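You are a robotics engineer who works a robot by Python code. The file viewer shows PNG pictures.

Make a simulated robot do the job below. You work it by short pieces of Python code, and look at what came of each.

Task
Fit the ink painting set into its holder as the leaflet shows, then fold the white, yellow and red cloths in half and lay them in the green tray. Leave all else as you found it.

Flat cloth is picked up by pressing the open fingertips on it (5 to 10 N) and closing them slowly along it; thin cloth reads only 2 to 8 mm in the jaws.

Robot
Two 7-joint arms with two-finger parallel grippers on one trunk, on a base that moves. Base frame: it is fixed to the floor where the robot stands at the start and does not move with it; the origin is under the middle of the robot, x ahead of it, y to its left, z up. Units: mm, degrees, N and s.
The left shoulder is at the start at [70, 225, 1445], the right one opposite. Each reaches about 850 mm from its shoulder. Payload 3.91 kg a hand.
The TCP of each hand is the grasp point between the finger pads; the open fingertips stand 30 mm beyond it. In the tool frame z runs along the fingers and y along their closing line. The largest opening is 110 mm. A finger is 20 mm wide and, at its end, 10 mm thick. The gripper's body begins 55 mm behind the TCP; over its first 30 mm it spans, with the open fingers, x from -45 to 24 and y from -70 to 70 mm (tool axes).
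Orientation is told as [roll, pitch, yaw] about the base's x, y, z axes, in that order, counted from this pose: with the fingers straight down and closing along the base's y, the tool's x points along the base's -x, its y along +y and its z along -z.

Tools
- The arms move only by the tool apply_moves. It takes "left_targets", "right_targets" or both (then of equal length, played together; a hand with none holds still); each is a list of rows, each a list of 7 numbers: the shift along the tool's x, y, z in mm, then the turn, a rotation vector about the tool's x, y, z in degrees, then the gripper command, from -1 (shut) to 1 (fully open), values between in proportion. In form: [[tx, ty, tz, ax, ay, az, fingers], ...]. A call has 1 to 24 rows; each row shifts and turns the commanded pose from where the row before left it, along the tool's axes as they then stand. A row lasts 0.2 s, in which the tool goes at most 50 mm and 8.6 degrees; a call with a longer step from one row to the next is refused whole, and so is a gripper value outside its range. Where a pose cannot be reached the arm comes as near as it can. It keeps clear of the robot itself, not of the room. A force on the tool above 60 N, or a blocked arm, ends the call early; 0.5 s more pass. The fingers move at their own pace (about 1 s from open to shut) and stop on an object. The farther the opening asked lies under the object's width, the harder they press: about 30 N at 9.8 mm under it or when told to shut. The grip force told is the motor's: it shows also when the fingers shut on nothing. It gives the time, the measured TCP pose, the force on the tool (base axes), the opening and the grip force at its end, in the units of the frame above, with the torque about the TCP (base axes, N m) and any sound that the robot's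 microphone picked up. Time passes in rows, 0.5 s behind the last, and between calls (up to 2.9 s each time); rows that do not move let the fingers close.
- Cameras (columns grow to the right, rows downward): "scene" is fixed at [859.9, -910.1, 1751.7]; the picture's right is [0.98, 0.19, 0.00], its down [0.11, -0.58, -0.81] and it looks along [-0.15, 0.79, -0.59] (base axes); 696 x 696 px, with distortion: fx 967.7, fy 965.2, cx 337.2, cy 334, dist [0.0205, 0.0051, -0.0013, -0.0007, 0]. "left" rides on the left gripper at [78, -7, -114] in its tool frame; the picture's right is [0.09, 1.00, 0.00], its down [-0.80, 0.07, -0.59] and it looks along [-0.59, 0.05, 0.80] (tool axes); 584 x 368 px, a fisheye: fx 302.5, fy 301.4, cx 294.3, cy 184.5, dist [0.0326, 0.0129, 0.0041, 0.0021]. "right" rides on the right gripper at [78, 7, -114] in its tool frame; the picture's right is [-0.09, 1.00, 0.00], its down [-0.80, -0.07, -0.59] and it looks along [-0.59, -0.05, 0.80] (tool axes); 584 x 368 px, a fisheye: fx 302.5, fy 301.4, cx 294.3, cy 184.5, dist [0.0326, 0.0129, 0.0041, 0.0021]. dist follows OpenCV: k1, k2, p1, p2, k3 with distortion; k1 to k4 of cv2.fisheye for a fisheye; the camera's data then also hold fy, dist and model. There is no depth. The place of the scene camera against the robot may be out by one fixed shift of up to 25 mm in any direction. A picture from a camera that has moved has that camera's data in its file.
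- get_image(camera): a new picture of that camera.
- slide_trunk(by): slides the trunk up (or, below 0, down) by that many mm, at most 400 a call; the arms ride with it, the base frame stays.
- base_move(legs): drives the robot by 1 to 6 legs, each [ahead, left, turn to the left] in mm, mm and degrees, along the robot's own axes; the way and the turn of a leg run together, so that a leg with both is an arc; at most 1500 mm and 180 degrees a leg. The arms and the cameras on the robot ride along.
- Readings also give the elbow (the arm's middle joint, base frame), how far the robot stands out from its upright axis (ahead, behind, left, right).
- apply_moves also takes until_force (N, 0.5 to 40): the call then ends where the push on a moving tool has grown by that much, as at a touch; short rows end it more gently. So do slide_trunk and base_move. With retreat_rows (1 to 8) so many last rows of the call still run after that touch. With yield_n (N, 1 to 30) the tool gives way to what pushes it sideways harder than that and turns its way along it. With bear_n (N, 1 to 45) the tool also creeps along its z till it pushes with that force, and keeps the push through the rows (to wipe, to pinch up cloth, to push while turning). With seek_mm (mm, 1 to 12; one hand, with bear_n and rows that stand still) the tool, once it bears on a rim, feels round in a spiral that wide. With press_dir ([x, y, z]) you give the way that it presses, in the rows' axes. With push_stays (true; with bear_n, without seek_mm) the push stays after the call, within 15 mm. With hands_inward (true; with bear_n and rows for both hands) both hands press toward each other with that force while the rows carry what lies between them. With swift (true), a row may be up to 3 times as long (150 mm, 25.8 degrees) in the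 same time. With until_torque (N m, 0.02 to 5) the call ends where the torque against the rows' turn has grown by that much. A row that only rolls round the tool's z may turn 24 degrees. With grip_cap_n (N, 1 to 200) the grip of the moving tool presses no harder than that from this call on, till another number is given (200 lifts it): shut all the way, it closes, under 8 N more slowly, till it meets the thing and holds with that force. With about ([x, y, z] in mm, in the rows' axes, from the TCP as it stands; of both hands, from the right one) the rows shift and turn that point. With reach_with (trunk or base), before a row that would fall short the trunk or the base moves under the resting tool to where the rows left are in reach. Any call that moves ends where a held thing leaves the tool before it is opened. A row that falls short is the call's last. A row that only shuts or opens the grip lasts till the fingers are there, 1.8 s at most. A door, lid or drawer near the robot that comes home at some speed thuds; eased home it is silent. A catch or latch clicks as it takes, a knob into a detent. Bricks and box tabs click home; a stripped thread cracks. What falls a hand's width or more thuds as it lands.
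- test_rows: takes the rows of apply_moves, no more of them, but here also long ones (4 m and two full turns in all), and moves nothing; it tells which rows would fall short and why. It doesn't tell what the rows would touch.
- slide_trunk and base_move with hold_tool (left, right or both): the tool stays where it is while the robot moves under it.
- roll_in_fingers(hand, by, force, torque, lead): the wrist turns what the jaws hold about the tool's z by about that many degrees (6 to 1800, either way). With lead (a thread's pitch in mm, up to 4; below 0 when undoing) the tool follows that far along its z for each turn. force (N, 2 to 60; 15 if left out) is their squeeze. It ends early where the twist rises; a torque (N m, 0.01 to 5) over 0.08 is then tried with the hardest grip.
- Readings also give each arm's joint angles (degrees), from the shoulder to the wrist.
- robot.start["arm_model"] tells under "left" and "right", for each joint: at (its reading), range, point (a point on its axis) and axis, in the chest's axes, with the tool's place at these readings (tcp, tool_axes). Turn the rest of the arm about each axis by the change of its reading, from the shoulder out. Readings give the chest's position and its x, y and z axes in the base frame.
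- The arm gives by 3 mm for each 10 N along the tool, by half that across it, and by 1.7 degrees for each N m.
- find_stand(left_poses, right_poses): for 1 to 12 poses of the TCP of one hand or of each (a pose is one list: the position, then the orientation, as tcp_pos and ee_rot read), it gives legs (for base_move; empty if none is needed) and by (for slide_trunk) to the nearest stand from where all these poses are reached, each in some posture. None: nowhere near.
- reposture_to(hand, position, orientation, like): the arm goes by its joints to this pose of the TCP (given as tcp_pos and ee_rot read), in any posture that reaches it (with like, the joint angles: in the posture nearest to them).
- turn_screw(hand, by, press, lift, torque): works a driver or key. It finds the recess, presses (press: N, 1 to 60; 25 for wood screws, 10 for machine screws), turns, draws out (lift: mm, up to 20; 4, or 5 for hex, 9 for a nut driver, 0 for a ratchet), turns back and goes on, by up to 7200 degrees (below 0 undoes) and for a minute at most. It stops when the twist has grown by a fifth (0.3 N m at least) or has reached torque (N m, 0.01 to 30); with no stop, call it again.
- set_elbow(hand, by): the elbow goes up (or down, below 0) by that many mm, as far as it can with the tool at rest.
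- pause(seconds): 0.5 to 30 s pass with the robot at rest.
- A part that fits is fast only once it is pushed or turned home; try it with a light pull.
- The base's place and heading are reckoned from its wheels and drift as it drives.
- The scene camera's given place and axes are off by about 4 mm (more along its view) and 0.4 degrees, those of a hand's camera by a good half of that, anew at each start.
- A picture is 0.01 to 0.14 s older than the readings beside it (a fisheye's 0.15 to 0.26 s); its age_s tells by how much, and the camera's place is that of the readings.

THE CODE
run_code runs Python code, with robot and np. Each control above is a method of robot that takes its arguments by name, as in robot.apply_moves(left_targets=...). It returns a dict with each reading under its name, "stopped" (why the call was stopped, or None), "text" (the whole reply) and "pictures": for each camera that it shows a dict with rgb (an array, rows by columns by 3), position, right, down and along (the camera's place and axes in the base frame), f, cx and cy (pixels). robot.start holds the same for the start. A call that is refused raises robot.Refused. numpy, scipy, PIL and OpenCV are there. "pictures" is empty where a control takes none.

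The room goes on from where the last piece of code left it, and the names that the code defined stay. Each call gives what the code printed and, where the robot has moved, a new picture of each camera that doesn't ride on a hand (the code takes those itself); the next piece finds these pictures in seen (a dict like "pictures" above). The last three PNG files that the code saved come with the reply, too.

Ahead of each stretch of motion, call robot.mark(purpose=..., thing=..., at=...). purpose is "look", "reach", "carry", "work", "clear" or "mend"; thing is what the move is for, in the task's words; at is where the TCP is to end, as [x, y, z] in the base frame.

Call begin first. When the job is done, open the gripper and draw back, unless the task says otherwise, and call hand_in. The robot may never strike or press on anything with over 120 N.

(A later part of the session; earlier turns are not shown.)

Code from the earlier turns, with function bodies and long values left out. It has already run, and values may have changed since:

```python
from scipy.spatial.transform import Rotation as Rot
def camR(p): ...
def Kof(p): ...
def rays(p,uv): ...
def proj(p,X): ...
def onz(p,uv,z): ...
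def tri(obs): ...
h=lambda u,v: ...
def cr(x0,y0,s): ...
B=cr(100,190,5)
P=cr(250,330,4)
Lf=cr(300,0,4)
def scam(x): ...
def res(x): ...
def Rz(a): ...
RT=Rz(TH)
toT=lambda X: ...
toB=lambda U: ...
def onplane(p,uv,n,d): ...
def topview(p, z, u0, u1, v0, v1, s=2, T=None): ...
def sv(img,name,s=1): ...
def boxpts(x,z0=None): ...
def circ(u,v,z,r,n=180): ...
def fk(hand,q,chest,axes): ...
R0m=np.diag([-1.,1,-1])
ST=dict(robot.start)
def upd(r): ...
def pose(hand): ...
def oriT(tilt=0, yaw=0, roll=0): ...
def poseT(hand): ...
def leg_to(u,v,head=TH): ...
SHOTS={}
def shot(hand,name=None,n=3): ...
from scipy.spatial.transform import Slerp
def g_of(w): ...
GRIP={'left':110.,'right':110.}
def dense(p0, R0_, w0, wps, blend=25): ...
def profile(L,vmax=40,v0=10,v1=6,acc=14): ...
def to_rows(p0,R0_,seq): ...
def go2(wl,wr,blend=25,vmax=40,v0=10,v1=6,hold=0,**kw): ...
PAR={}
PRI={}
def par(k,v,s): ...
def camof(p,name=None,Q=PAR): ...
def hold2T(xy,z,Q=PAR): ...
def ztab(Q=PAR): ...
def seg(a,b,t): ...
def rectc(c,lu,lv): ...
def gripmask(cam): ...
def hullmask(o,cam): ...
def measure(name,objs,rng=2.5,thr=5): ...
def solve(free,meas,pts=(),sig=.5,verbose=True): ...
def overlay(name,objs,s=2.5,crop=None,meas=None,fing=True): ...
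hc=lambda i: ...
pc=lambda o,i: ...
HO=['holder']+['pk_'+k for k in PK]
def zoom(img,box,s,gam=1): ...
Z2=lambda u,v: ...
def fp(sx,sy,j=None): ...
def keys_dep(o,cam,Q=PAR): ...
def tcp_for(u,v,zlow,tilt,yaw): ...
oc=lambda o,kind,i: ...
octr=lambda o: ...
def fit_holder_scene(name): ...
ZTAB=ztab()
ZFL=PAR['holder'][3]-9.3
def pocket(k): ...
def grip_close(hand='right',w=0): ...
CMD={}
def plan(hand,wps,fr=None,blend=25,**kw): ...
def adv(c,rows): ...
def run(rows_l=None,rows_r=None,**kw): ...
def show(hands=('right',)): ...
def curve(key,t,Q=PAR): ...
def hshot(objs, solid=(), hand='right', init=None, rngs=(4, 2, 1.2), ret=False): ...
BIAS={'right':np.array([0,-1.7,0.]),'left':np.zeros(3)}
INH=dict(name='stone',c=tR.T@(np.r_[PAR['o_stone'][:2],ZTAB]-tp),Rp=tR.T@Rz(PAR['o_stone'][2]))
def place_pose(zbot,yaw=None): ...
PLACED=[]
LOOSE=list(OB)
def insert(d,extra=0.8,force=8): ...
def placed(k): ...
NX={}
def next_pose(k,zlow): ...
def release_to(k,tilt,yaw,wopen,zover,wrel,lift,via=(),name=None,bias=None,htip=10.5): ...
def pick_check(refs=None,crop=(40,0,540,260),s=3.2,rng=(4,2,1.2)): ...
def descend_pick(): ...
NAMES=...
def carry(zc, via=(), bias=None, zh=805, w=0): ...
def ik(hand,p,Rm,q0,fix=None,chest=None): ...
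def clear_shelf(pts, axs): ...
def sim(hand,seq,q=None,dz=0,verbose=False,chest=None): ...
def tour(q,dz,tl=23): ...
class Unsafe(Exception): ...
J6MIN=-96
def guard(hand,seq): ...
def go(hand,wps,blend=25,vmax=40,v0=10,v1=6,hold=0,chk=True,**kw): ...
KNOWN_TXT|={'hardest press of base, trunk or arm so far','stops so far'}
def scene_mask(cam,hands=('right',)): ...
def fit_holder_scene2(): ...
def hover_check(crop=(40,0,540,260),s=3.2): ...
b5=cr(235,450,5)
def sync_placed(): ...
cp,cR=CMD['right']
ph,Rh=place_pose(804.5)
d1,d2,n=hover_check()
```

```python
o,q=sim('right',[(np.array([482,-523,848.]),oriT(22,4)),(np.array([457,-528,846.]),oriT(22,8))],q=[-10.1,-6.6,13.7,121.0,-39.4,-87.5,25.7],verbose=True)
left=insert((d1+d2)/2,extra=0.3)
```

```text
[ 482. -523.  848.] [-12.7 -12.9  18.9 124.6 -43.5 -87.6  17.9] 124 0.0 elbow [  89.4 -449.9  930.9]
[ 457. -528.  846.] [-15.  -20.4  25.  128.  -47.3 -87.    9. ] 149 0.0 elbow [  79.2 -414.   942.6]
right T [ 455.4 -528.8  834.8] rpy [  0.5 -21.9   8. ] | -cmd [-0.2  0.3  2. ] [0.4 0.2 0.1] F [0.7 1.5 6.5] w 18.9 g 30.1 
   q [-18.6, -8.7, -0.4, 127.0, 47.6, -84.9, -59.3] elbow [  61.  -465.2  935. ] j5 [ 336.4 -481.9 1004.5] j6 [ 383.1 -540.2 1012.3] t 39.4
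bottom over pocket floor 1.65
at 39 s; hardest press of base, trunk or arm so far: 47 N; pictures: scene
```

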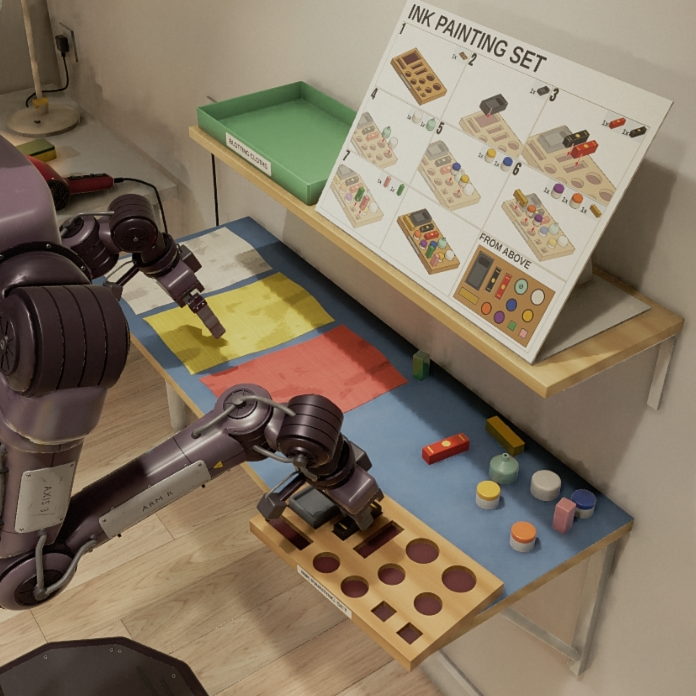

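```python
ZFL=792.3
def sim(hand,seq,q=None,dz=0,verbose=False,chest=None):
    q=np.array(ST[hand+'_joint angles'] if q is None else q,float); ch=(np.array(ST['chest position']) if chest is None else np.array(chest))+[0,0,dz]; out=[]
    sg=1 if hand=='left' else -1
    for s_ in seq:
        p,Rm=s_[0],s_[1]
        for it in range(60):
            pts,axs,tcp,Rt=fk(hand,q,ch,ST['chest axes'])
            e=np.r_[toB(p)-tcp,200*Rot.from_matrix(RT@Rm@Rt.T).as_rotvec()]
            if np.abs(e).max()<.05: break
            e=e*min(1,15/np.linalg.norm(e))
            J=np.vstack([np.cross(axs,tcp-pts).T,200*axs.T]); q=q+np.degrees(J.T@np.linalg.solve(J@J.T+4*np.eye(6),e))
        el=np.array(ST['chest axes'])@(pts[3]-ch)
        out.append((q.copy(),clear_shelf(toT(pts),toT(axs)),np.abs(e).max(),sg*el[1]+max(0,el[0]-90)*.6))
        if verbose: print(p,q,round(out[-1][1]),round(out[-1][2],1),'elbow',toT(pts[3]))
    Q=np.array([o[0] for o in out]); mm=lambda i:(int(Q[:,i].min()),int(Q[:,i].max()))
    return dict(j2=mm(1),j4=mm(3),j5=mm(4),j6=mm(5),j7=mm(6),shelf=round(min(o[1] for o in out)),body=round(min(o[3] for o in out)),err=round(max(o[2] for o in out),1)),q
cp,cR=CMD['right']
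Rm=Rz(-1.5)@INH['Rp'].T; pd=np.r_[539,-491.5,0]-Rm@INH['c']-[0,-.7,0]; pd[2]=cp[2]+2.4
rows,seq,L=plan('right',[(cp+[0,0,2.4],None,None,0),(pd,Rm,None)],vmax=10,v0=4,v1=4)
o,q=sim('right',seq,verbose=True); print(o)
def tour(q,dz,tl=23,H=(518,-540,0,800.),ks=None):
    Q=dict(PAR); Q['holder']=np.array(H)
    for k,tilt,yaw in ks or (('red',22,-6.6),('drop',tl,0),('white',tl,0),('yellow',tl,0),('blue',tl,0),('orange',tl,0),('gold',tl,-6.2),('purple',tl,0),('green',28,10),('pink',28,14)):
        x=PAR['o_'+k]; pk=hold2T(PAR['pk_'+k][:2],0,Q)[0]; ht=10 if k not in('green','pink') else 20
        seq=[tcp_for(x[0],x[1],ZTAB+ht+30,tilt,yaw),tcp_for(x[0],x[1],ZTAB+ht,tilt,yaw),tcp_for(x[0],x[1],ZTAB+ht+35,tilt,yaw),tcp_for((x[0]+pk[0])/2,(x[1]+pk[1])/2,ZTAB+ht+42,tilt,yaw/2),tcp_for(pk[0],pk[1],ZTAB+ht+42,tilt,0),tcp_for(pk[0],pk[1],ZTAB+ht+12,tilt,0)]
        o,q=sim('right',seq,q=q,dz=dz); print(dz,k,o)
tour(q,0); print(); tour(q,0,20)
```

```text
[ 457.  -528.4  835.2] [-18.1  -7.5  -1.2 126.3  48.  -84.7 -58.1] 149 0.0 elbow [  62.2 -470.8  933.4]
[ 465.7 -523.9  835.2] [-16.7  -5.3  -3.2 124.9  49.1 -84.8 -55.1] 141 0.0 elbow [  69.3 -481.5  930.4]
[ 474.3 -519.4  835.2] [-15.1  -3.3  -5.2 123.5  50.3 -84.9 -52.3] 133 0.0 elbow [  77.4 -491.3  928. ]
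[ 483.  -514.9  835.2] [-13.4  -1.4  -7.  122.   51.4 -85.  -49.6] 126 0.0 elbow [  86.2 -500.1  926. ]
[ 491.7 -510.4  835.2] [-11.6   0.2  -8.9 120.4  52.4 -85.2 -47. ] 118 0.0 elbow [  95.5 -507.8  924.4]
[ 500.3 -505.9  835.2] [ -9.7   1.6 -10.6 118.8  53.4 -85.4 -44.6] 110 0.0 elbow [ 105.3 -514.5  923.3]
[ 509.  -501.4  835.2] [ -7.8   2.8 -12.3 117.1  54.3 -85.6 -42.3] 103 0.0 elbow [ 115.4 -520.   922.6]
[ 517.7 -496.9  835.2] [ -5.8   3.8 -13.9 115.3  55.2 -85.8 -40.1] 96 0.0 elbow [ 125.7 -524.5  922.3]
[ 526.3 -492.4  835.2] [ -3.8   4.6 -15.5 113.5  56.  -85.9 -38.1] 89 0.0 elbow [ 136.1 -527.9  922.3]
[ 529.8 -490.6  835.2] [ -3.    4.9 -16.1 112.8  56.3 -86.  -37.3] 86 0.0 elbow [ 140.3 -529.   922.4]
{'j2': (-7, 4), 'j4': (112, 126), 'j5': (47, 56), 'j6': (-85, -84), 'j7': (-58, -37), 'shelf': 86, 'body': 185, 'err': 0.0}
0 red {'j2': (-5, 7), 'j4': (84, 116), 'j5': (49, 56), 'j6': (-92, -77), 'j7': (-49, -31), 'shelf': 20, 'body': 217, 'err': 0.0}
0 drop {'j2': (-9, 0), 'j4': (77, 110), 'j5': (40, 51), 'j6': (-91, -74), 'j7': (-58, -49), 'shelf': 12, 'body': 197, 'err': 0.0}
0 white {'j2': (-8, -2), 'j4': (67, 107), 'j5': (36, 46), 'j6': (-92, -71), 'j7': (-67, -54), 'shelf': 11, 'body': 210, 'err': 0.0}
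0 yellow {'j2': (-11, -1), 'j4': (89, 117), 'j5': (45, 52), 'j6': (-94, -77), 'j7': (-74, -56), 'shelf': 18, 'body': 173, 'err': 0.0}
0 blue {'j2': (-8, 3), 'j4': (57, 120), 'j5': (36, 63), 'j6': (-92, -68), 'j7': (-71, -61), 'shelf': 3, 'body': 184, 'err': 0.0}
0 orange {'j2': (-8, 15), 'j4': (86, 129), 'j5': (48, 71), 'j6': (-93, -78), 'j7': (-75, -45), 'shelf': 17, 'body': 213, 'err': 0.0}
0 gold {'j2': (-12, 33), 'j4': (60, 126), 'j5': (44, 89), 'j6': (-94, -65), 'j7': (-49, -23), 'shelf': 9, 'body': 262, 'err': 0.0}
0 purple {'j2': (16, 39), 'j4': (107, 123), 'j5': (77, 128), 'j6': (-109, -89), 'j7': (-84, -2), 'shelf': 135, 'body': 331, 'err': 0.0}
0 green {'j2': (-11, 65), 'j4': (13, 140), 'j5': (141, 165), 'j6': (-160, -119), 'j7': (-85, -28), 'shelf': -7, 'body': 326, 'err': 13.6}
0 pink {'j2': (1, 22), 'j4': (-97, 7), 'j5': (137, 146), 'j6': (-222, -173), 'j7': (-187, -129), 'shelf': 17, 'body': 371, 'err': 11.6}

0 red {'j2': (-5, 7), 'j4': (84, 116), 'j5': (49, 56), 'j6': (-92, -77), 'j7': (-49, -31), 'shelf': 20, 'body': 217, 'err': 0.0}
0 drop {'j2': (-6, 4), 'j4': (74, 108), 'j5': (41, 52), 'j6': (-95, -77), 'j7': (-56, -48), 'shelf': 10, 'body': 227, 'err': 0.0}
0 white {'j2': (-4, 2), 'j4': (64, 105), 'j5': (37, 49), 'j6': (-95, -74), 'j7': (-65, -53), 'shelf': 8, 'body': 236, 'err': 0.0}
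0 yellow {'j2': (-6, 3), 'j4': (86, 115), 'j5': (48, 54), 'j6': (-98, -81), 'j7': (-71, -54), 'shelf': 16, 'body': 206, 'err': 0.0}
0 blue {'j2': (-1, 9), 'j4': (53, 118), 'j5': (37, 65), 'j6': (-97, -70), 'j7': (-66, -57), 'shelf': 2, 'body': 225, 'err': 0.0}
0 orange {'j2': (-4, 21), 'j4': (83, 128), 'j5': (51, 71), 'j6': (-97, -82), 'j7': (-73, -39), 'shelf': 15, 'body': 269, 'err': 0.0}
0 gold {'j2': (-10, 32), 'j4': (57, 126), 'j5': (45, 82), 'j6': (-98, -68), 'j7': (-43, -19), 'shelf': 9, 'body': 277, 'err': 0.0}
0 purple {'j2': (16, 32), 'j4': (107, 123), 'j5': (71, 109), 'j6': (-106, -93), 'j7': (-80, 0), 'shelf': 125, 'body': 332, 'err': 0.0}
0 green {'j2': (-56, -10), 'j4': (-105, 7), 'j5': (123, 149), 'j6': (-261, -177), 'j7': (-137, -69), 'shelf': 30, 'body': 10, 'err': 13.4}
0 pink {'j2': (22, 68), 'j4': (8, 114), 'j5': (136, 154), 'j6': (-182, -137), 'j7': (-132, -81), 'shelf': 15, 'body': 440, 'err': 13.5}
at 39 s; hardest press of base, trunk or arm so far: 47 N; pictures: none, as the robot has not moved
```

```python
robot.mark(purpose='mend',thing='holder slid back onto the table by the seated black ink stick',at=toB(pd).tolist())
r=run(rows_r=rows+[[0,0,0,0,0,0,-1]]); show()
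PAR['holder'][:3]=[518,-540,0.5]; shot('scene','sx',4); sv(zoom(SHOTS['sx']['rgb'],(260,410,560,650),5),'c.png')
sv(overlay('sx',HO,5,(260,410,560,650)),'b.png')
```

```text
right T [ 527.8 -492.4  834.7] rpy [  0.  -21.7  -1.5] | -cmd [-2.  -1.9 -0.5] [0.  0.3 0. ] F [-4.9 -1.4 -0.5] w 18.9 g 30.3 
   q [-3.7, 5.7, -16.3, 113.8, 55.9, -86.5, -36.3] elbow [ 138. -534.  922.] j5 [ 398.3 -445.2  994.2] j6 [ 454.8 -491.1 1012.5] t 41.8
at 42 s; hardest press of base, trunk or arm so far: 47 N; pictures: scene, c.png, b.png
```

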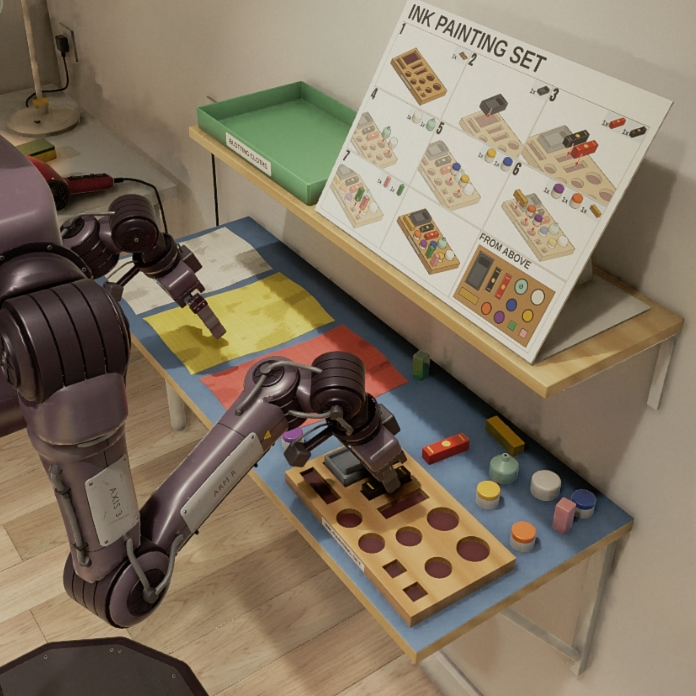

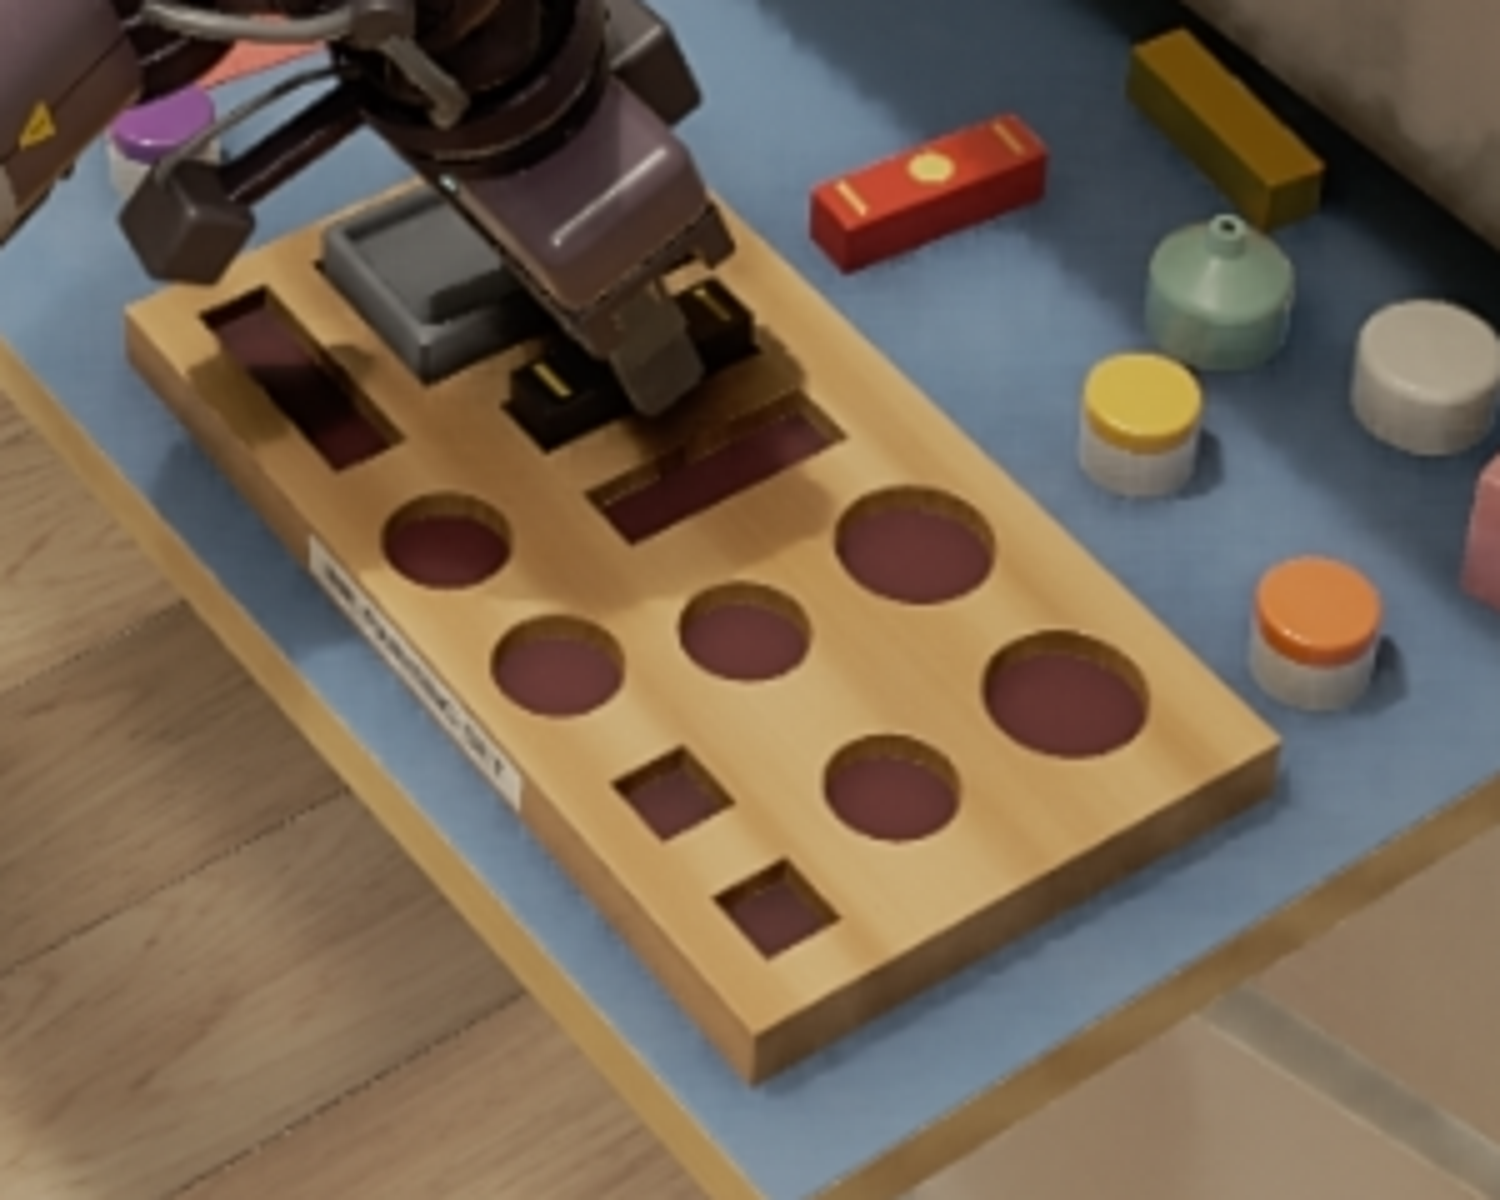

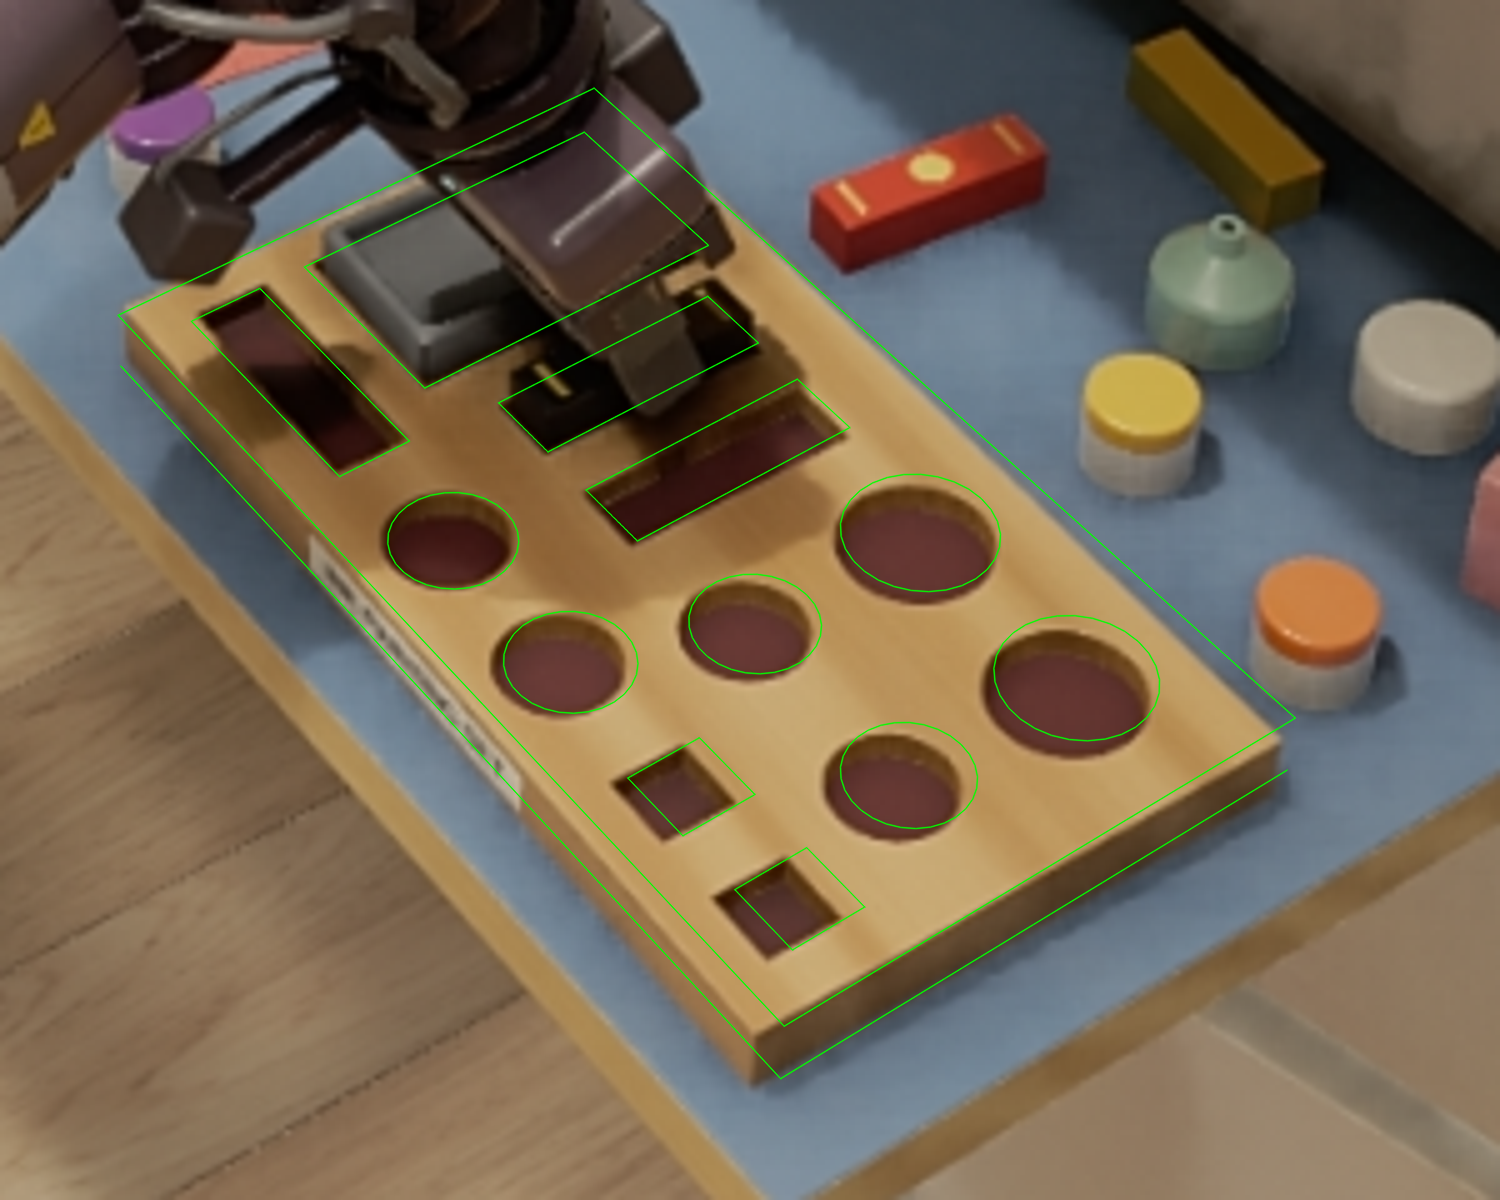

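```python
b5=cr(260,410,5); PRI['holder']=(PAR['holder'].copy(),np.array([200,200,30,.02]))
solve(['holder'],[],[('sx',hc(1),b5(757,1037),.5),('sx',hc(0),b5(125,307),.5),('sx',hc(2),b5(1282,740),.5)]); sync_placed(); fit_holder_scene2(); sync_placed()
H=PAR['holder']
def tour(q,dz,ks,show_=True):
    res=[]
    for k,tilt,yaw,yaw2 in ks:
        x=PAR['o_'+k]; pk=pocket(k); ht=9.5 if k not in('green','pink') else 20
        seq=[tcp_for(x[0],x[1],ZTAB+ht+28,tilt,yaw),tcp_for(x[0],x[1],ZTAB+ht,tilt,yaw),tcp_for(x[0],x[1],ZTAB+ht+38,tilt,yaw),tcp_for((x[0]+pk[0])/2,(x[1]+pk[1])/2,ZTAB+ht+45,tilt,(yaw+yaw2)/2),tcp_for(pk[0],pk[1],ZTAB+ht+45,tilt,yaw2),tcp_for(pk[0],pk[1],ZTAB+ht+12,tilt,yaw2)]
        o,q=sim('right',seq,q=q,dz=dz); res.append(o)
        if show_: print(dz,k,tilt,o)
    return res
pr,Rr=tcp_for(560,-485,828,22,-3)
KS=[('red',22,-6.6,-1.3),('drop',22,-8,-8),('white',22,-8,-10),('yellow',22,-5,-10),('blue',22,-10,-8),('orange',22,-5,-3),('gold',22,-6.2,-1.3),('purple',22,5,-3),('green',24,10,-1.3),('pink',22,14,-1.3)]
for j5 in (-15,0,12):
    q,e,pts=ik('right',pr,Rr,[8,0,-5,105,j5,-86,10],(4,j5)); print('start',q,e)
    tour(q,0,KS); print()
```

```text
{}
{'sx': (476, 0.1)}
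holder [515.65, -541.14, -1.51, 800.0] moved [-0.15, 0.18, -0.04, 0.0]
start [ -2.7   2.5  -1.9 114.7 -15.  -90.1  21.5] 1.617391922081879e-05
0 red 22 {'j2': (-5, 5), 'j4': (89, 120), 'j5': (-20, -10), 'j6': (-91, -81), 'j7': (9, 26), 'shelf': 18, 'body': 200, 'err': 0.0}
0 drop 22 {'j2': (-3, 5), 'j4': (79, 114), 'j5': (-18, -12), 'j6': (-91, -78), 'j7': (9, 17), 'shelf': 18, 'body': 210, 'err': 0.0}
0 white 22 {'j2': (-6, 7), 'j4': (70, 111), 'j5': (-22, -13), 'j6': (-91, -75), 'j7': (2, 11), 'shelf': 15, 'body': 213, 'err': 0.0}
0 yellow 22 {'j2': (-13, 2), 'j4': (91, 121), 'j5': (-23, -17), 'j6': (-91, -81), 'j7': (-2, 11), 'shelf': 21, 'body': 164, 'err': 0.0}
0 blue 22 {'j2': (-9, 10), 'j4': (61, 124), 'j5': (-20, -12), 'j6': (-90, -73), 'j7': (6, 8), 'shelf': 21, 'body': 184, 'err': 0.0}
0 orange 22 {'j2': (-8, 1), 'j4': (90, 133), 'j5': (-23, -20), 'j6': (-91, -81), 'j7': (0, 21), 'shelf': 25, 'body': 188, 'err': 0.0}
0 gold 22 {'j2': (2, 15), 'j4': (65, 131), 'j5': (-17, -13), 'j6': (-90, -74), 'j7': (24, 39), 'shelf': 18, 'body': 257, 'err': 0.0}
0 purple 22 {'j2': (-16, 16), 'j4': (114, 132), 'j5': (-20, -15), 'j6': (-93, -82), 'j7': (-1, 51), 'shelf': 120, 'body': 148, 'err': 0.0}
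0 green 24 {'j2': (-27, 0), 'j4': (60, 132), 'j5': (-22, -8), 'j6': (-91, -71), 'j7': (-21, 21), 'shelf': 11, 'body': 98, 'err': 0.0}
0 pink 22 {'j2': (-25, 3), 'j4': (71, 127), 'j5': (-22, -19), 'j6': (-96, -82), 'j7': (-29, -24), 'shelf': 8, 'body': 108, 'err': 0.0}

start [ -2.9   4.4  -5.9 115.    0.  -90.   10.9] 1.653221931974258e-05
0 red 22 {'j2': (-2, 3), 'j4': (89, 120), 'j5': (-4, 1), 'j6': (-90, -81), 'j7': (0, 14), 'shelf': 20, 'body': 213, 'err': 0.0}
0 drop 22 {'j2': (-2, 3), 'j4': (80, 114), 'j5': (-3, 0), 'j6': (-90, -79), 'j7': (-1, 5), 'shelf': 20, 'body': 219, 'err': 0.0}
0 white 22 {'j2': (-4, 4), 'j4': (70, 111), 'j5': (-6, -2), 'j6': (-91, -76), 'j7': (-8, 0), 'shelf': 16, 'body': 209, 'err': 0.0}
0 yellow 22 {'j2': (-11, 0), 'j4': (92, 121), 'j5': (-7, -3), 'j6': (-91, -81), 'j7': (-13, -1), 'shelf': 23, 'body': 174, 'err': 0.0}
0 blue 22 {'j2': (-6, 7), 'j4': (62, 124), 'j5': (-2, -1), 'j6': (-90, -73), 'j7': (-5, -4), 'shelf': 20, 'body': 199, 'err': 0.0}
0 orange 22 {'j2': (-6, 1), 'j4': (90, 133), 'j5': (-6, -3), 'j6': (-91, -82), 'j7': (-13, 7), 'shelf': 21, 'body': 199, 'err': 0.0}
0 gold 22 {'j2': (2, 17), 'j4': (65, 131), 'j5': (0, 2), 'j6': (-90, -75), 'j7': (10, 25), 'shelf': 21, 'body': 262, 'err': 0.0}
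0 purple 22 {'j2': (-12, 17), 'j4': (115, 132), 'j5': (0, 2), 'j6': (-92, -82), 'j7': (-14, 37), 'shelf': 119, 'body': 167, 'err': 0.0}
0 green 24 {'j2': (-24, 0), 'j4': (60, 132), 'j5': (-2, 4), 'j6': (-90, -72), 'j7': (-35, 7), 'shelf': 14, 'body': 108, 'err': 0.0}
0 pink 22 {'j2': (-23, 1), 'j4': (72, 128), 'j5': (-4, -2), 'j6': (-95, -82), 'j7': (-41, -37), 'shelf': 6, 'body': 118, 'err': 0.0}

start [ -2.5   5.9  -9.2 114.8  12.  -90.1   2.5] 1.5512033314735163e-05
0 red 22 {'j2': (-1, 3), 'j4': (89, 120), 'j5': (7, 12), 'j6': (-90, -81), 'j7': (-9, 5), 'shelf': 22, 'body': 216, 'err': 0.0}
0 drop 22 {'j2': (-1, 2), 'j4': (79, 114), 'j5': (8, 10), 'j6': (-90, -78), 'j7': (-10, -3), 'shelf': 16, 'body': 219, 'err': 0.0}
0 white 22 {'j2': (-4, 3), 'j4': (70, 111), 'j5': (5, 7), 'j6': (-91, -76), 'j7': (-18, -9), 'shelf': 14, 'body': 208, 'err': 0.0}
0 yellow 22 {'j2': (-10, 0), 'j4': (92, 121), 'j5': (6, 8), 'j6': (-91, -81), 'j7': (-23, -11), 'shelf': 21, 'body': 177, 'err': 0.0}
0 blue 22 {'j2': (-5, 6), 'j4': (62, 124), 'j5': (7, 11), 'j6': (-90, -73), 'j7': (-15, -13), 'shelf': 15, 'body': 202, 'err': 0.0}
0 orange 22 {'j2': (-3, 4), 'j4': (90, 133), 'j5': (5, 11), 'j6': (-91, -82), 'j7': (-24, -2), 'shelf': 19, 'body': 209, 'err': 0.0}
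0 gold 22 {'j2': (0, 20), 'j4': (65, 131), 'j5': (9, 18), 'j6': (-90, -74), 'j7': (0, 15), 'shelf': 23, 'body': 268, 'err': 0.0}
0 purple 22 {'j2': (-10, 18), 'j4': (114, 132), 'j5': (16, 18), 'j6': (-93, -82), 'j7': (-26, 26), 'shelf': 121, 'body': 174, 'err': 0.0}
0 green 24 {'j2': (-22, 2), 'j4': (59, 132), 'j5': (14, 18), 'j6': (-91, -71), 'j7': (-47, -3), 'shelf': 15, 'body': 119, 'err': 0.0}
0 pink 22 {'j2': (-20, 0), 'j4': (72, 128), 'j5': (8, 15), 'j6': (-95, -82), 'j7': (-52, -47), 'shelf': 5, 'body': 132, 'err': 0.0}
at 42 s; hardest press of base, trunk or arm so far: 47 N; pictures: none, as the robot has not moved
```

```python
cp,cR=CMD['right']; pl=cp+[0,0,30]
o,ql=sim('right',[(pl,cR)]); print(ql)
pr,Rr=tcp_for(600,-482,826,22,-5)
qr,e,pts=ik('right',pr,Rr,[8,0,-5,105,0,-86,10],(4,-2)); print(qr,e,pts[5])
for t in np.linspace(0,1,9):
    pts,axs,tcp,Rt=fk('right',ql+(qr-ql)*t,ST['chest position'],ST['chest axes'])
    print(toT(tcp),'tip z',(tcp+Rt@[10,0,30])[2].round(1),Rot.from_matrix(RT.T@Rt@R0m).as_euler('xyz',degrees=True),round(clear_shelf(toT(pts),toT(axs))))
KS=[('red',22,-6.6,-1.5),('drop',22,-8,-10),('white',22,-10,-15),('yellow',22,-10,-24),('blue',22,-12,-15),('orange',22,-10,-5),('gold',22,-6.2,-1.5),('purple',22,0,-16),('pink',38,14,-1.5),('green',38,10,-1.5)]
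tour(qr,0,KS);
```

```text
[  0.4  13.2 -21.3 116.2  57.8 -93.3 -30.8]
[  4.6   4.5  -6.7 106.7  -2.  -89.3  15.3] 1.0811689249542608e-05 [ 519.8 -474.9 1033.8]
[ 529.8 -490.6  865.3] tip z 833.7 [ -0.  -22.   -1.5] 71
[ 540.4 -491.5  866.3] tip z 834.7 [ -0.5 -22.   -2. ] 62
[ 550.3 -491.8  866.8] tip z 835.2 [ -0.9 -22.1  -2.4] 56
[ 559.4 -491.5  866.7] tip z 835.1 [ -1.2 -22.2  -2.9] 51
[ 567.6 -490.6  866. ] tip z 834.5 [ -1.3 -22.2  -3.3] 48
[ 574.9 -489.1  864.7] tip z 833.2 [ -1.2 -22.2  -3.7] 45
[ 581.2 -487.   862.9] tip z 831.3 [ -1.  -22.2  -4.2] 44
[ 586.5 -484.4  860.5] tip z 828.9 [ -0.6 -22.1  -4.6] 38
[ 590.7 -481.2  857.6] tip z 826.0 [  0. -22.  -5.] 35
0 red 22 {'j2': (-3, 4), 'j4': (89, 120), 'j5': (-7, 0), 'j6': (-90, -81), 'j7': (1, 17), 'shelf': 20, 'body': 211, 'err': 0.0}
0 drop 22 {'j2': (0, 3), 'j4': (80, 114), 'j5': (-5, -2), 'j6': (-90, -79), 'j7': (3, 7), 'shelf': 20, 'body': 224, 'err': 0.0}
0 white 22 {'j2': (-2, 5), 'j4': (70, 111), 'j5': (-6, -3), 'j6': (-90, -76), 'j7': (0, 4), 'shelf': 17, 'body': 222, 'err': 0.0}
0 yellow 22 {'j2': (-1, 3), 'j4': (92, 121), 'j5': (-3, 0), 'j6': (-90, -81), 'j7': (6, 7), 'shelf': 22, 'body': 226, 'err': 0.0}
0 blue 22 {'j2': (0, 8), 'j4': (62, 124), 'j5': (-4, -2), 'j6': (-90, -73), 'j7': (1, 8), 'shelf': 22, 'body': 228, 'err': 0.0}
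0 orange 22 {'j2': (-4, 3), 'j4': (91, 133), 'j5': (-8, -7), 'j6': (-90, -81), 'j7': (-4, 14), 'shelf': 23, 'body': 208, 'err': 0.0}
0 gold 22 {'j2': (2, 17), 'j4': (65, 131), 'j5': (-5, -3), 'j6': (-90, -75), 'j7': (15, 30), 'shelf': 20, 'body': 260, 'err': 0.0}
0 purple 22 {'j2': (2, 18), 'j4': (114, 132), 'j5': (-1, 1), 'j6': (-94, -82), 'j7': (11, 47), 'shelf': 120, 'body': 241, 'err': 0.0}
0 pink 38 {'j2': (-44, -6), 'j4': (79, 131), 'j5': (-38, -27), 'j6': (-84, -72), 'j7': (-53, -32), 'shelf': 32, 'body': 98, 'err': 0.0}
0 green 38 {'j2': (-54, -13), 'j4': (69, 135), 'j5': (-14, 33), 'j6': (-77, -52), 'j7': (-70, -28), 'shelf': 30, 'body': 18, 'err': 0.0}
at 42 s; hardest press of base, trunk or arm so far: 47 N; pictures: none, as the robot has not moved
```

```python
def guard(hand,seq):
    o,q=sim(hand,seq); print('  sim',hand,o)
    if o['j6'][0]<J6MIN or o['shelf']<12 or max(map(abs,o['j5']))>72 or o['j4'][1]>139 or o['j4'][0]<25 or o['err']>1 or o['body']<BODYMIN: raise Unsafe(str(o))
BODYMIN=195
def repost(hand,p,Rm,q):
    e=Rot.from_matrix(RT@Rm@R0m).as_euler('xyz',degrees=True)
    r=upd(robot.reposture_to(hand=hand,position=toB(p).tolist(),orientation=e.tolist(),like=[float(v) for v in q]))
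    print([l for l in r['text'].split('\n') if l.split(':')[0] not in KNOWN_TXT]); CMD[hand]=(np.array(p,float),Rm); show((hand,))
    if r['stopped']: raise Unsafe(r['stopped'])
placed('black'); INH.clear()
robot.mark(purpose='clear',thing='black ink stick',at=toB(pl).tolist())
rows,seq,L=plan('right',[(pl,None,28)],vmax=20); rows=[[0,0,0,0,0,0,g_of(28)]]+[r_[:6]+[g_of(28)] for r_ in rows]
run(rows_r=rows); show()
NX.update(k='red',tilt=22,yaw=-6.6,htip=9.); BIAS['right']=np.array([-.3,-1.4,-.5])
robot.mark(purpose='reach',thing='red ink stick',at=toB(next_pose('red',ZTAB+9)[0]).tolist())
repost('right',pr,Rr,qr)
ph,Rh=next_pose('red',ZTAB+27)
go('right',[(ph+[-12,0,6],Rh,32,12),(ph,Rh,32)],hold=2); show()
n=pick_check()
```

```text
right T [ 529.  -491.   864.3] rpy [  0.1 -22.2  -1.5] | -cmd [-0.8 -0.4 -0.9] [ 0.1 -0.2  0. ] F [-0.4 -0.4 -0.2] w 27.9 g 0.1 
   q [-0.9, 12.9, -20.7, 117.4, 57.0, -92.8, -30.6] elbow [ 152.9 -569.7  928. ] j5 [ 397.1 -449.7 1013.5] j6 [ 454.4 -489.3 1041.2] t 44.4
[]
right T [ 590.7 -481.4  857.7] rpy [  0.1 -21.8  -5.1] | -cmd [ 0.  -0.2  0.1] [ 0.1  0.2 -0.1] F [ 0.6 -1.4 -0.9] w 27.9 g 0.0 
   q [4.0, 4.5, -6.8, 107.7, -0.1, -89.7, 13.7] elbow [ 179.1 -530.7  925. ] j5 [ 448.4 -487.3 1008.3] j6 [ 517.4 -475.7 1035.3] t 46.2
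  sim right {'j2': (3, 4), 'j4': (91, 105), 'j5': (0, 0), 'j6': (-88, -84), 'j7': (14, 15), 'shelf': 32, 'body': 263, 'err': 0.0}
right T [ 649.8 -472.8  839.7] rpy [ -0.2 -22.   -6.4] | -cmd [-0.2 -0.7  0.2] [-0.2  0.   0.1] F [ 0.5  1.2 -0.2] w 31.8 g 0.1 
   q [14.2, 4.2, -9.3, 92.8, 1.1, -85.0, 15.6] elbow [ 230.8 -526.8  936. ] j5 [ 505.4 -476.5  996. ] j6 [ 576.4 -464.2 1017. ] t 47.6
{'r20': (275, 0.47)}
r20 true-cmd [-0.79, -1.48, -0.1] [-0.17, 0.1, 0.12]
{'r20': (56, 0.25)}
red [658.81, -474.46, -5.84, 68.72, 19.26, 18.71] changed [-0.13, 0.2, 0.79, -0.04, 0.18, -0.03]
at 48 s; hardest press of base, trunk or arm so far: 47 N; pictures: scene, a.png
```

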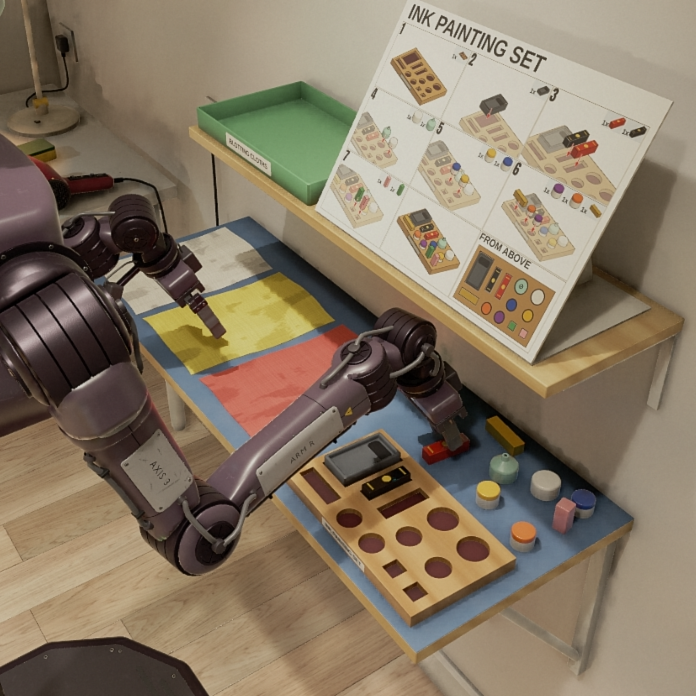

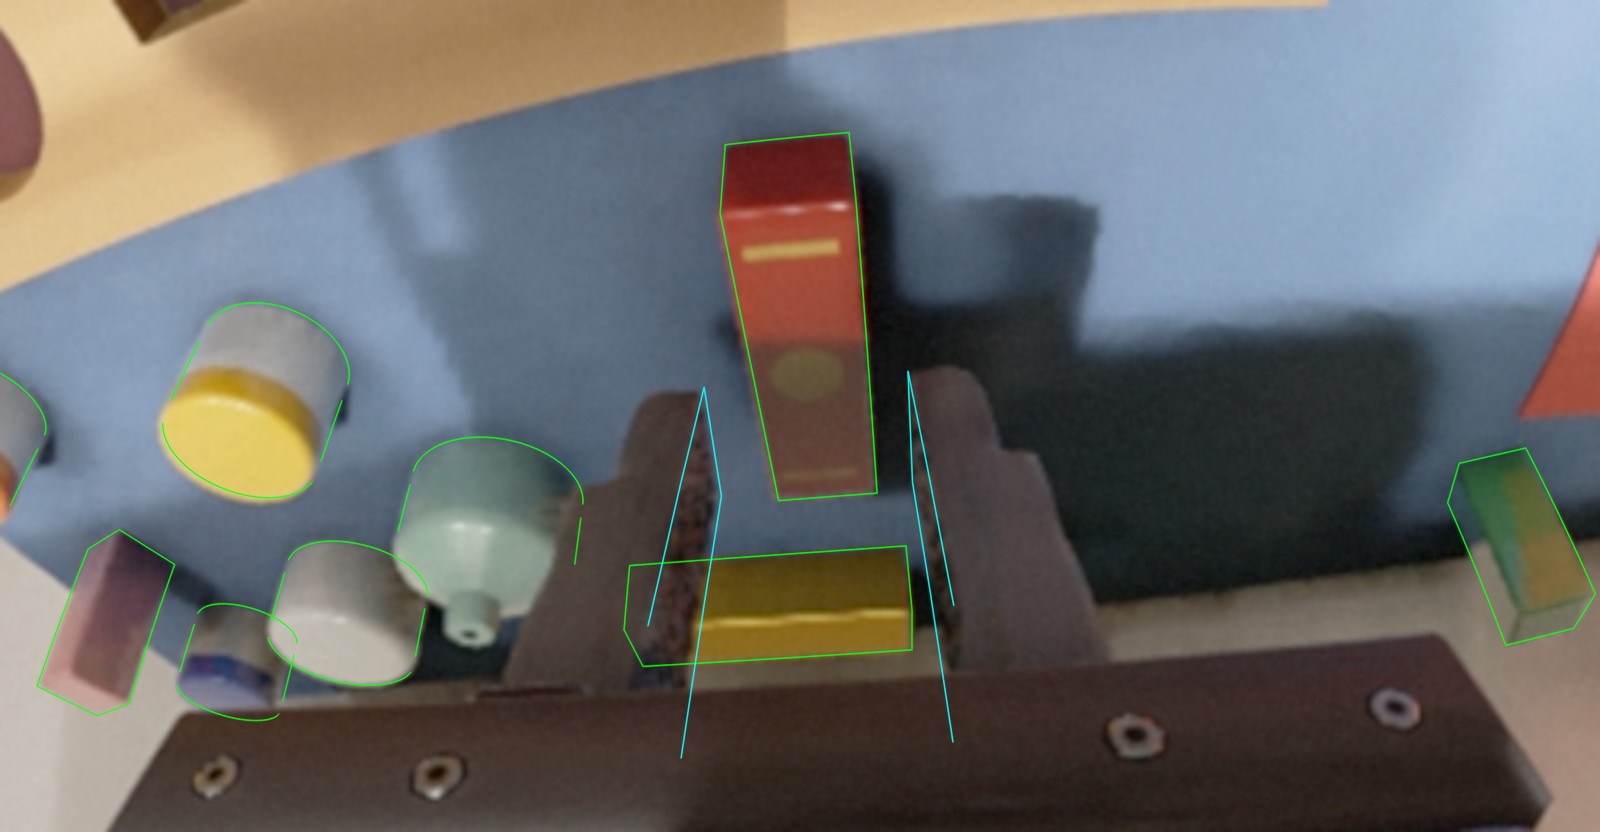

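```python
HGT=dict(stone=21.6,black=19,red=19,gold=19,green=43.5,pink=43.5,drop=19,white=20.5,blue=23,yellow=23,orange=23,purple=23)
def sdf_part(X,x,z0,hh,k=''):
    if len(x)==6:
        d=np.abs((X[:,:2]-x[:2])@Rz(x[2])[:2,:2])-x[3:5]/2; dxy=np.linalg.norm(np.maximum(d,0),axis=1)+np.minimum(d.max(1),0)
    else: dxy=np.linalg.norm(X[:,:2]-x[:2],axis=1)-x[2]/2
    dz=X[:,2]-z0-hh; d=np.hypot(np.maximum(dxy,0),np.maximum(dz,0))+np.minimum(np.maximum(dxy,dz),0)
    if k=='drop':
        for dia,h2 in ((30,25),(20,30),(10,38)): d=np.minimum(d,sdf_part(X,np.array([x[0],x[1],dia,0]),z0,h2))
    return d
def hand_pts(w):
    P_=[[x,s_*(w/2+y),z] for s_ in (-1,1) for x in (-10,-5,0,5,10) for y in (0,5,10) for z in (30,24,18,12)]
    P_+=[[x,s_*(w/2+y),z] for s_ in (-1,1) for x in (-10,0,10) for y in (0,9,18) for z in (12,0,-15,-30)]
    P_+=[[x,y,-52] for x in (-26,26) for y in np.linspace(-72,72,13)]+[[-47,y,z] for y in (-25,25) for z in (-70,-110)]+[[x,y,z] for x in (62,96) for y in (-12,7,26) for z in (-96,-130)]
    return np.array(P_,float)
def part_pts(k):
    x=PAR['o_'+k]
    if len(x)==6:
        c=rectc([0,0],x[3],x[4]); o=np.vstack([seg(c[i],c[(i+1)%4],np.linspace(0,1,12)) for i in range(4)])
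    else: o=circ(0,0,0,x[2]/2,24)[:,:2]
    return np.vstack([np.c_[o,np.full(len(o),z)] for z in (0,8,16)])
def clearance(seq,held=None,skip=()):
    seq=[(CMD['right'][0],CMD['right'][1],GRIP['right'])]+list(seq); ps=np.array([s_[0] for s_ in seq]); n=len(seq)
    tt=np.linspace(0,n-1,(n-1)*5+1); pd_=np.stack([np.interp(tt,np.arange(n),ps[:,i]) for i in range(3)],1)
    from scipy.ndimage import uniform_filter1d
    pd_=uniform_filter1d(pd_,5,axis=0,mode='nearest'); Rs=Slerp(np.arange(n),Rot.from_matrix([s_[1] for s_ in seq]))(tt).as_matrix(); ws=np.interp(tt,np.arange(n),[s_[2] for s_ in seq])
    X=[]
    for p,Rm,w in zip(pd_,Rs,ws):
        if held: 
            x=PAR['o_'+held]; w=x[4] if len(x)==6 else x[2]
            X.append(p+BIAS['right']+(INH['c']+part_pts(held)@INH['Rp'].T)@Rm.T)
        X.append(p+BIAS['right']+hand_pts(w)@Rm.T)
    X=np.vstack(X); out={}
    for o in LOOSE:
        k=o[2:]
        if k!=held and k not in skip: out[k]=sdf_part(X,PAR[o],ZTAB,HGT[k],k).min()
    for k in PLACED:
        if k not in skip: out['in '+k]=sdf_part(X,PAR['in_'+k],ZFL,HGT[k],k).min()
    if 'holder' not in skip: out['holder']=sdf_part(X,np.r_[PAR['holder'][:3],165.3,294.8,0],ZTAB,19.6).min()
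    out['wall']=783-X[:,0].max()
    return {k:round(v,1) for k,v in sorted(out.items(),key=lambda kv:kv[1])[:4]}
def carry_wps(zc,via=(),zh=805,yaw=None):
    k=INH['name']; p0,R_=CMD['right']; dz=zc-ZTAB
    ph,Rh=place_pose(zh,yaw); off=ph[2]-zh
    sl=Slerp([0,1],Rot.from_matrix([R_,Rh])); m=len(via)+1
    wps=[(p0+[0,0,dz],None,None,10)]
    for i,v in enumerate(via):
        Rm=sl((i+1)/m).as_matrix(); wps.append((np.r_[np.array(v[:2])-(Rm@INH['c']+BIAS['right'])[:2],v[2]+off],Rm,None,20))
    zl=via[-1][2] if via else zc
    return wps+[(np.r_[ph[:2],zl+off],Rh,None,8),(ph,Rh,None)]
def carry(zc,via=(),zh=805,yaw=None,bias=None,w=0,dry=False,minc=4):
    k=INH['name']; wps=carry_wps(zc,via,zh,yaw); rows,seq,L=plan('right',wps,vmax=32,v0=9,v1=5)
    cl=clearance(seq,k); print('  clear',cl); guard('right',seq)
    if dry: return
    if min(cl.values())<minc: raise Unsafe(str(cl))
    grip_close('right',w); print('grip',ST['right_gripper_width'],ST['right_grip_force'])
    if bias is not None: BIAS['right']=np.array(bias,float)
    robot.mark(purpose='carry',thing=NAMES[k]+' into its pocket in the holder',at=toB(place_pose(ZFL,yaw)[0]).tolist())
    go('right',carry_wps(zc,via,zh,yaw),vmax=32,v0=9,v1=5,hold=2,chk=False); show()
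if descend_pick():
    carry(819,via=[(610,-522,819)],bias=[-.3,-.6,-.3])
    d1,d2,n=hover_check()
```

```text
correction [0.39, 0.24, -18.39]
right T [ 650.1 -471.9  820.8] rpy [ -0.2 -21.9  -5.9] | -cmd [-0.2  0.  -0.3] [-0.2  0.1 -0. ] F [-0.2 -0.7 -0.6] w 31.8 g 0.0 
   q [13.6, 4.1, -9.3, 90.5, 0.9, -82.1, 15.3] elbow [ 227.3 -526.   935. ] j5 [ 505.3 -476.8  981. ] j6 [ 577.3 -464.5  998.3] t 48.9
  clear {'holder': 5.5, 'in black': 8.3, 'in stone': 25.8, 'yellow': 36.6}
  sim right {'j2': (-2, 3), 'j4': (90, 118), 'j5': (-6, 0), 'j6': (-89, -83), 'j7': (1, 15), 'shelf': 20, 'body': 215, 'err': 0.0}
grip 18.9 29.9
right T [ 525.6 -533.2  846.1] rpy [ -0.3 -22.   -1.4] | -cmd [-0.9 -0.4  0.2] [-0.1 -0.1 -0. ] F [-0.5 -2.  -0.7] w 18.9 g 30.0 
   q [-9.5, -2.4, 6.7, 119.1, -6.0, -87.3, 1.3] elbow [ 107.7 -499.5  923. ] j5 [ 380.9 -530.7  998.4] j6 [ 451.6 -530.7 1023.4] t 52.1
{'sx': (438, 0.09)}
holder [515.63, -541.13, -1.5, 800.0] moved [-0.02, 0.01, 0.01, 0.0]
{'r21': (225, 0.19)}
r21 true-cmd [-1.74, 0.15, -0.09] [-0.14, -0.05, -0.01]
by grip: part-pocket [-1.38, 0.64] bottom over rim 5.22 yaw -0.02
{'r21': (21, 0.19), 'sx': (24, 0.15)}
by edges: part-pocket [-0.6, 0.43] bottom over rim 5.01 [-1.9 68.7 19.3 18.7]
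at 52 s; hardest press of base, trunk or arm so far: 47 N; pictures: scene, a.png, b.png
```

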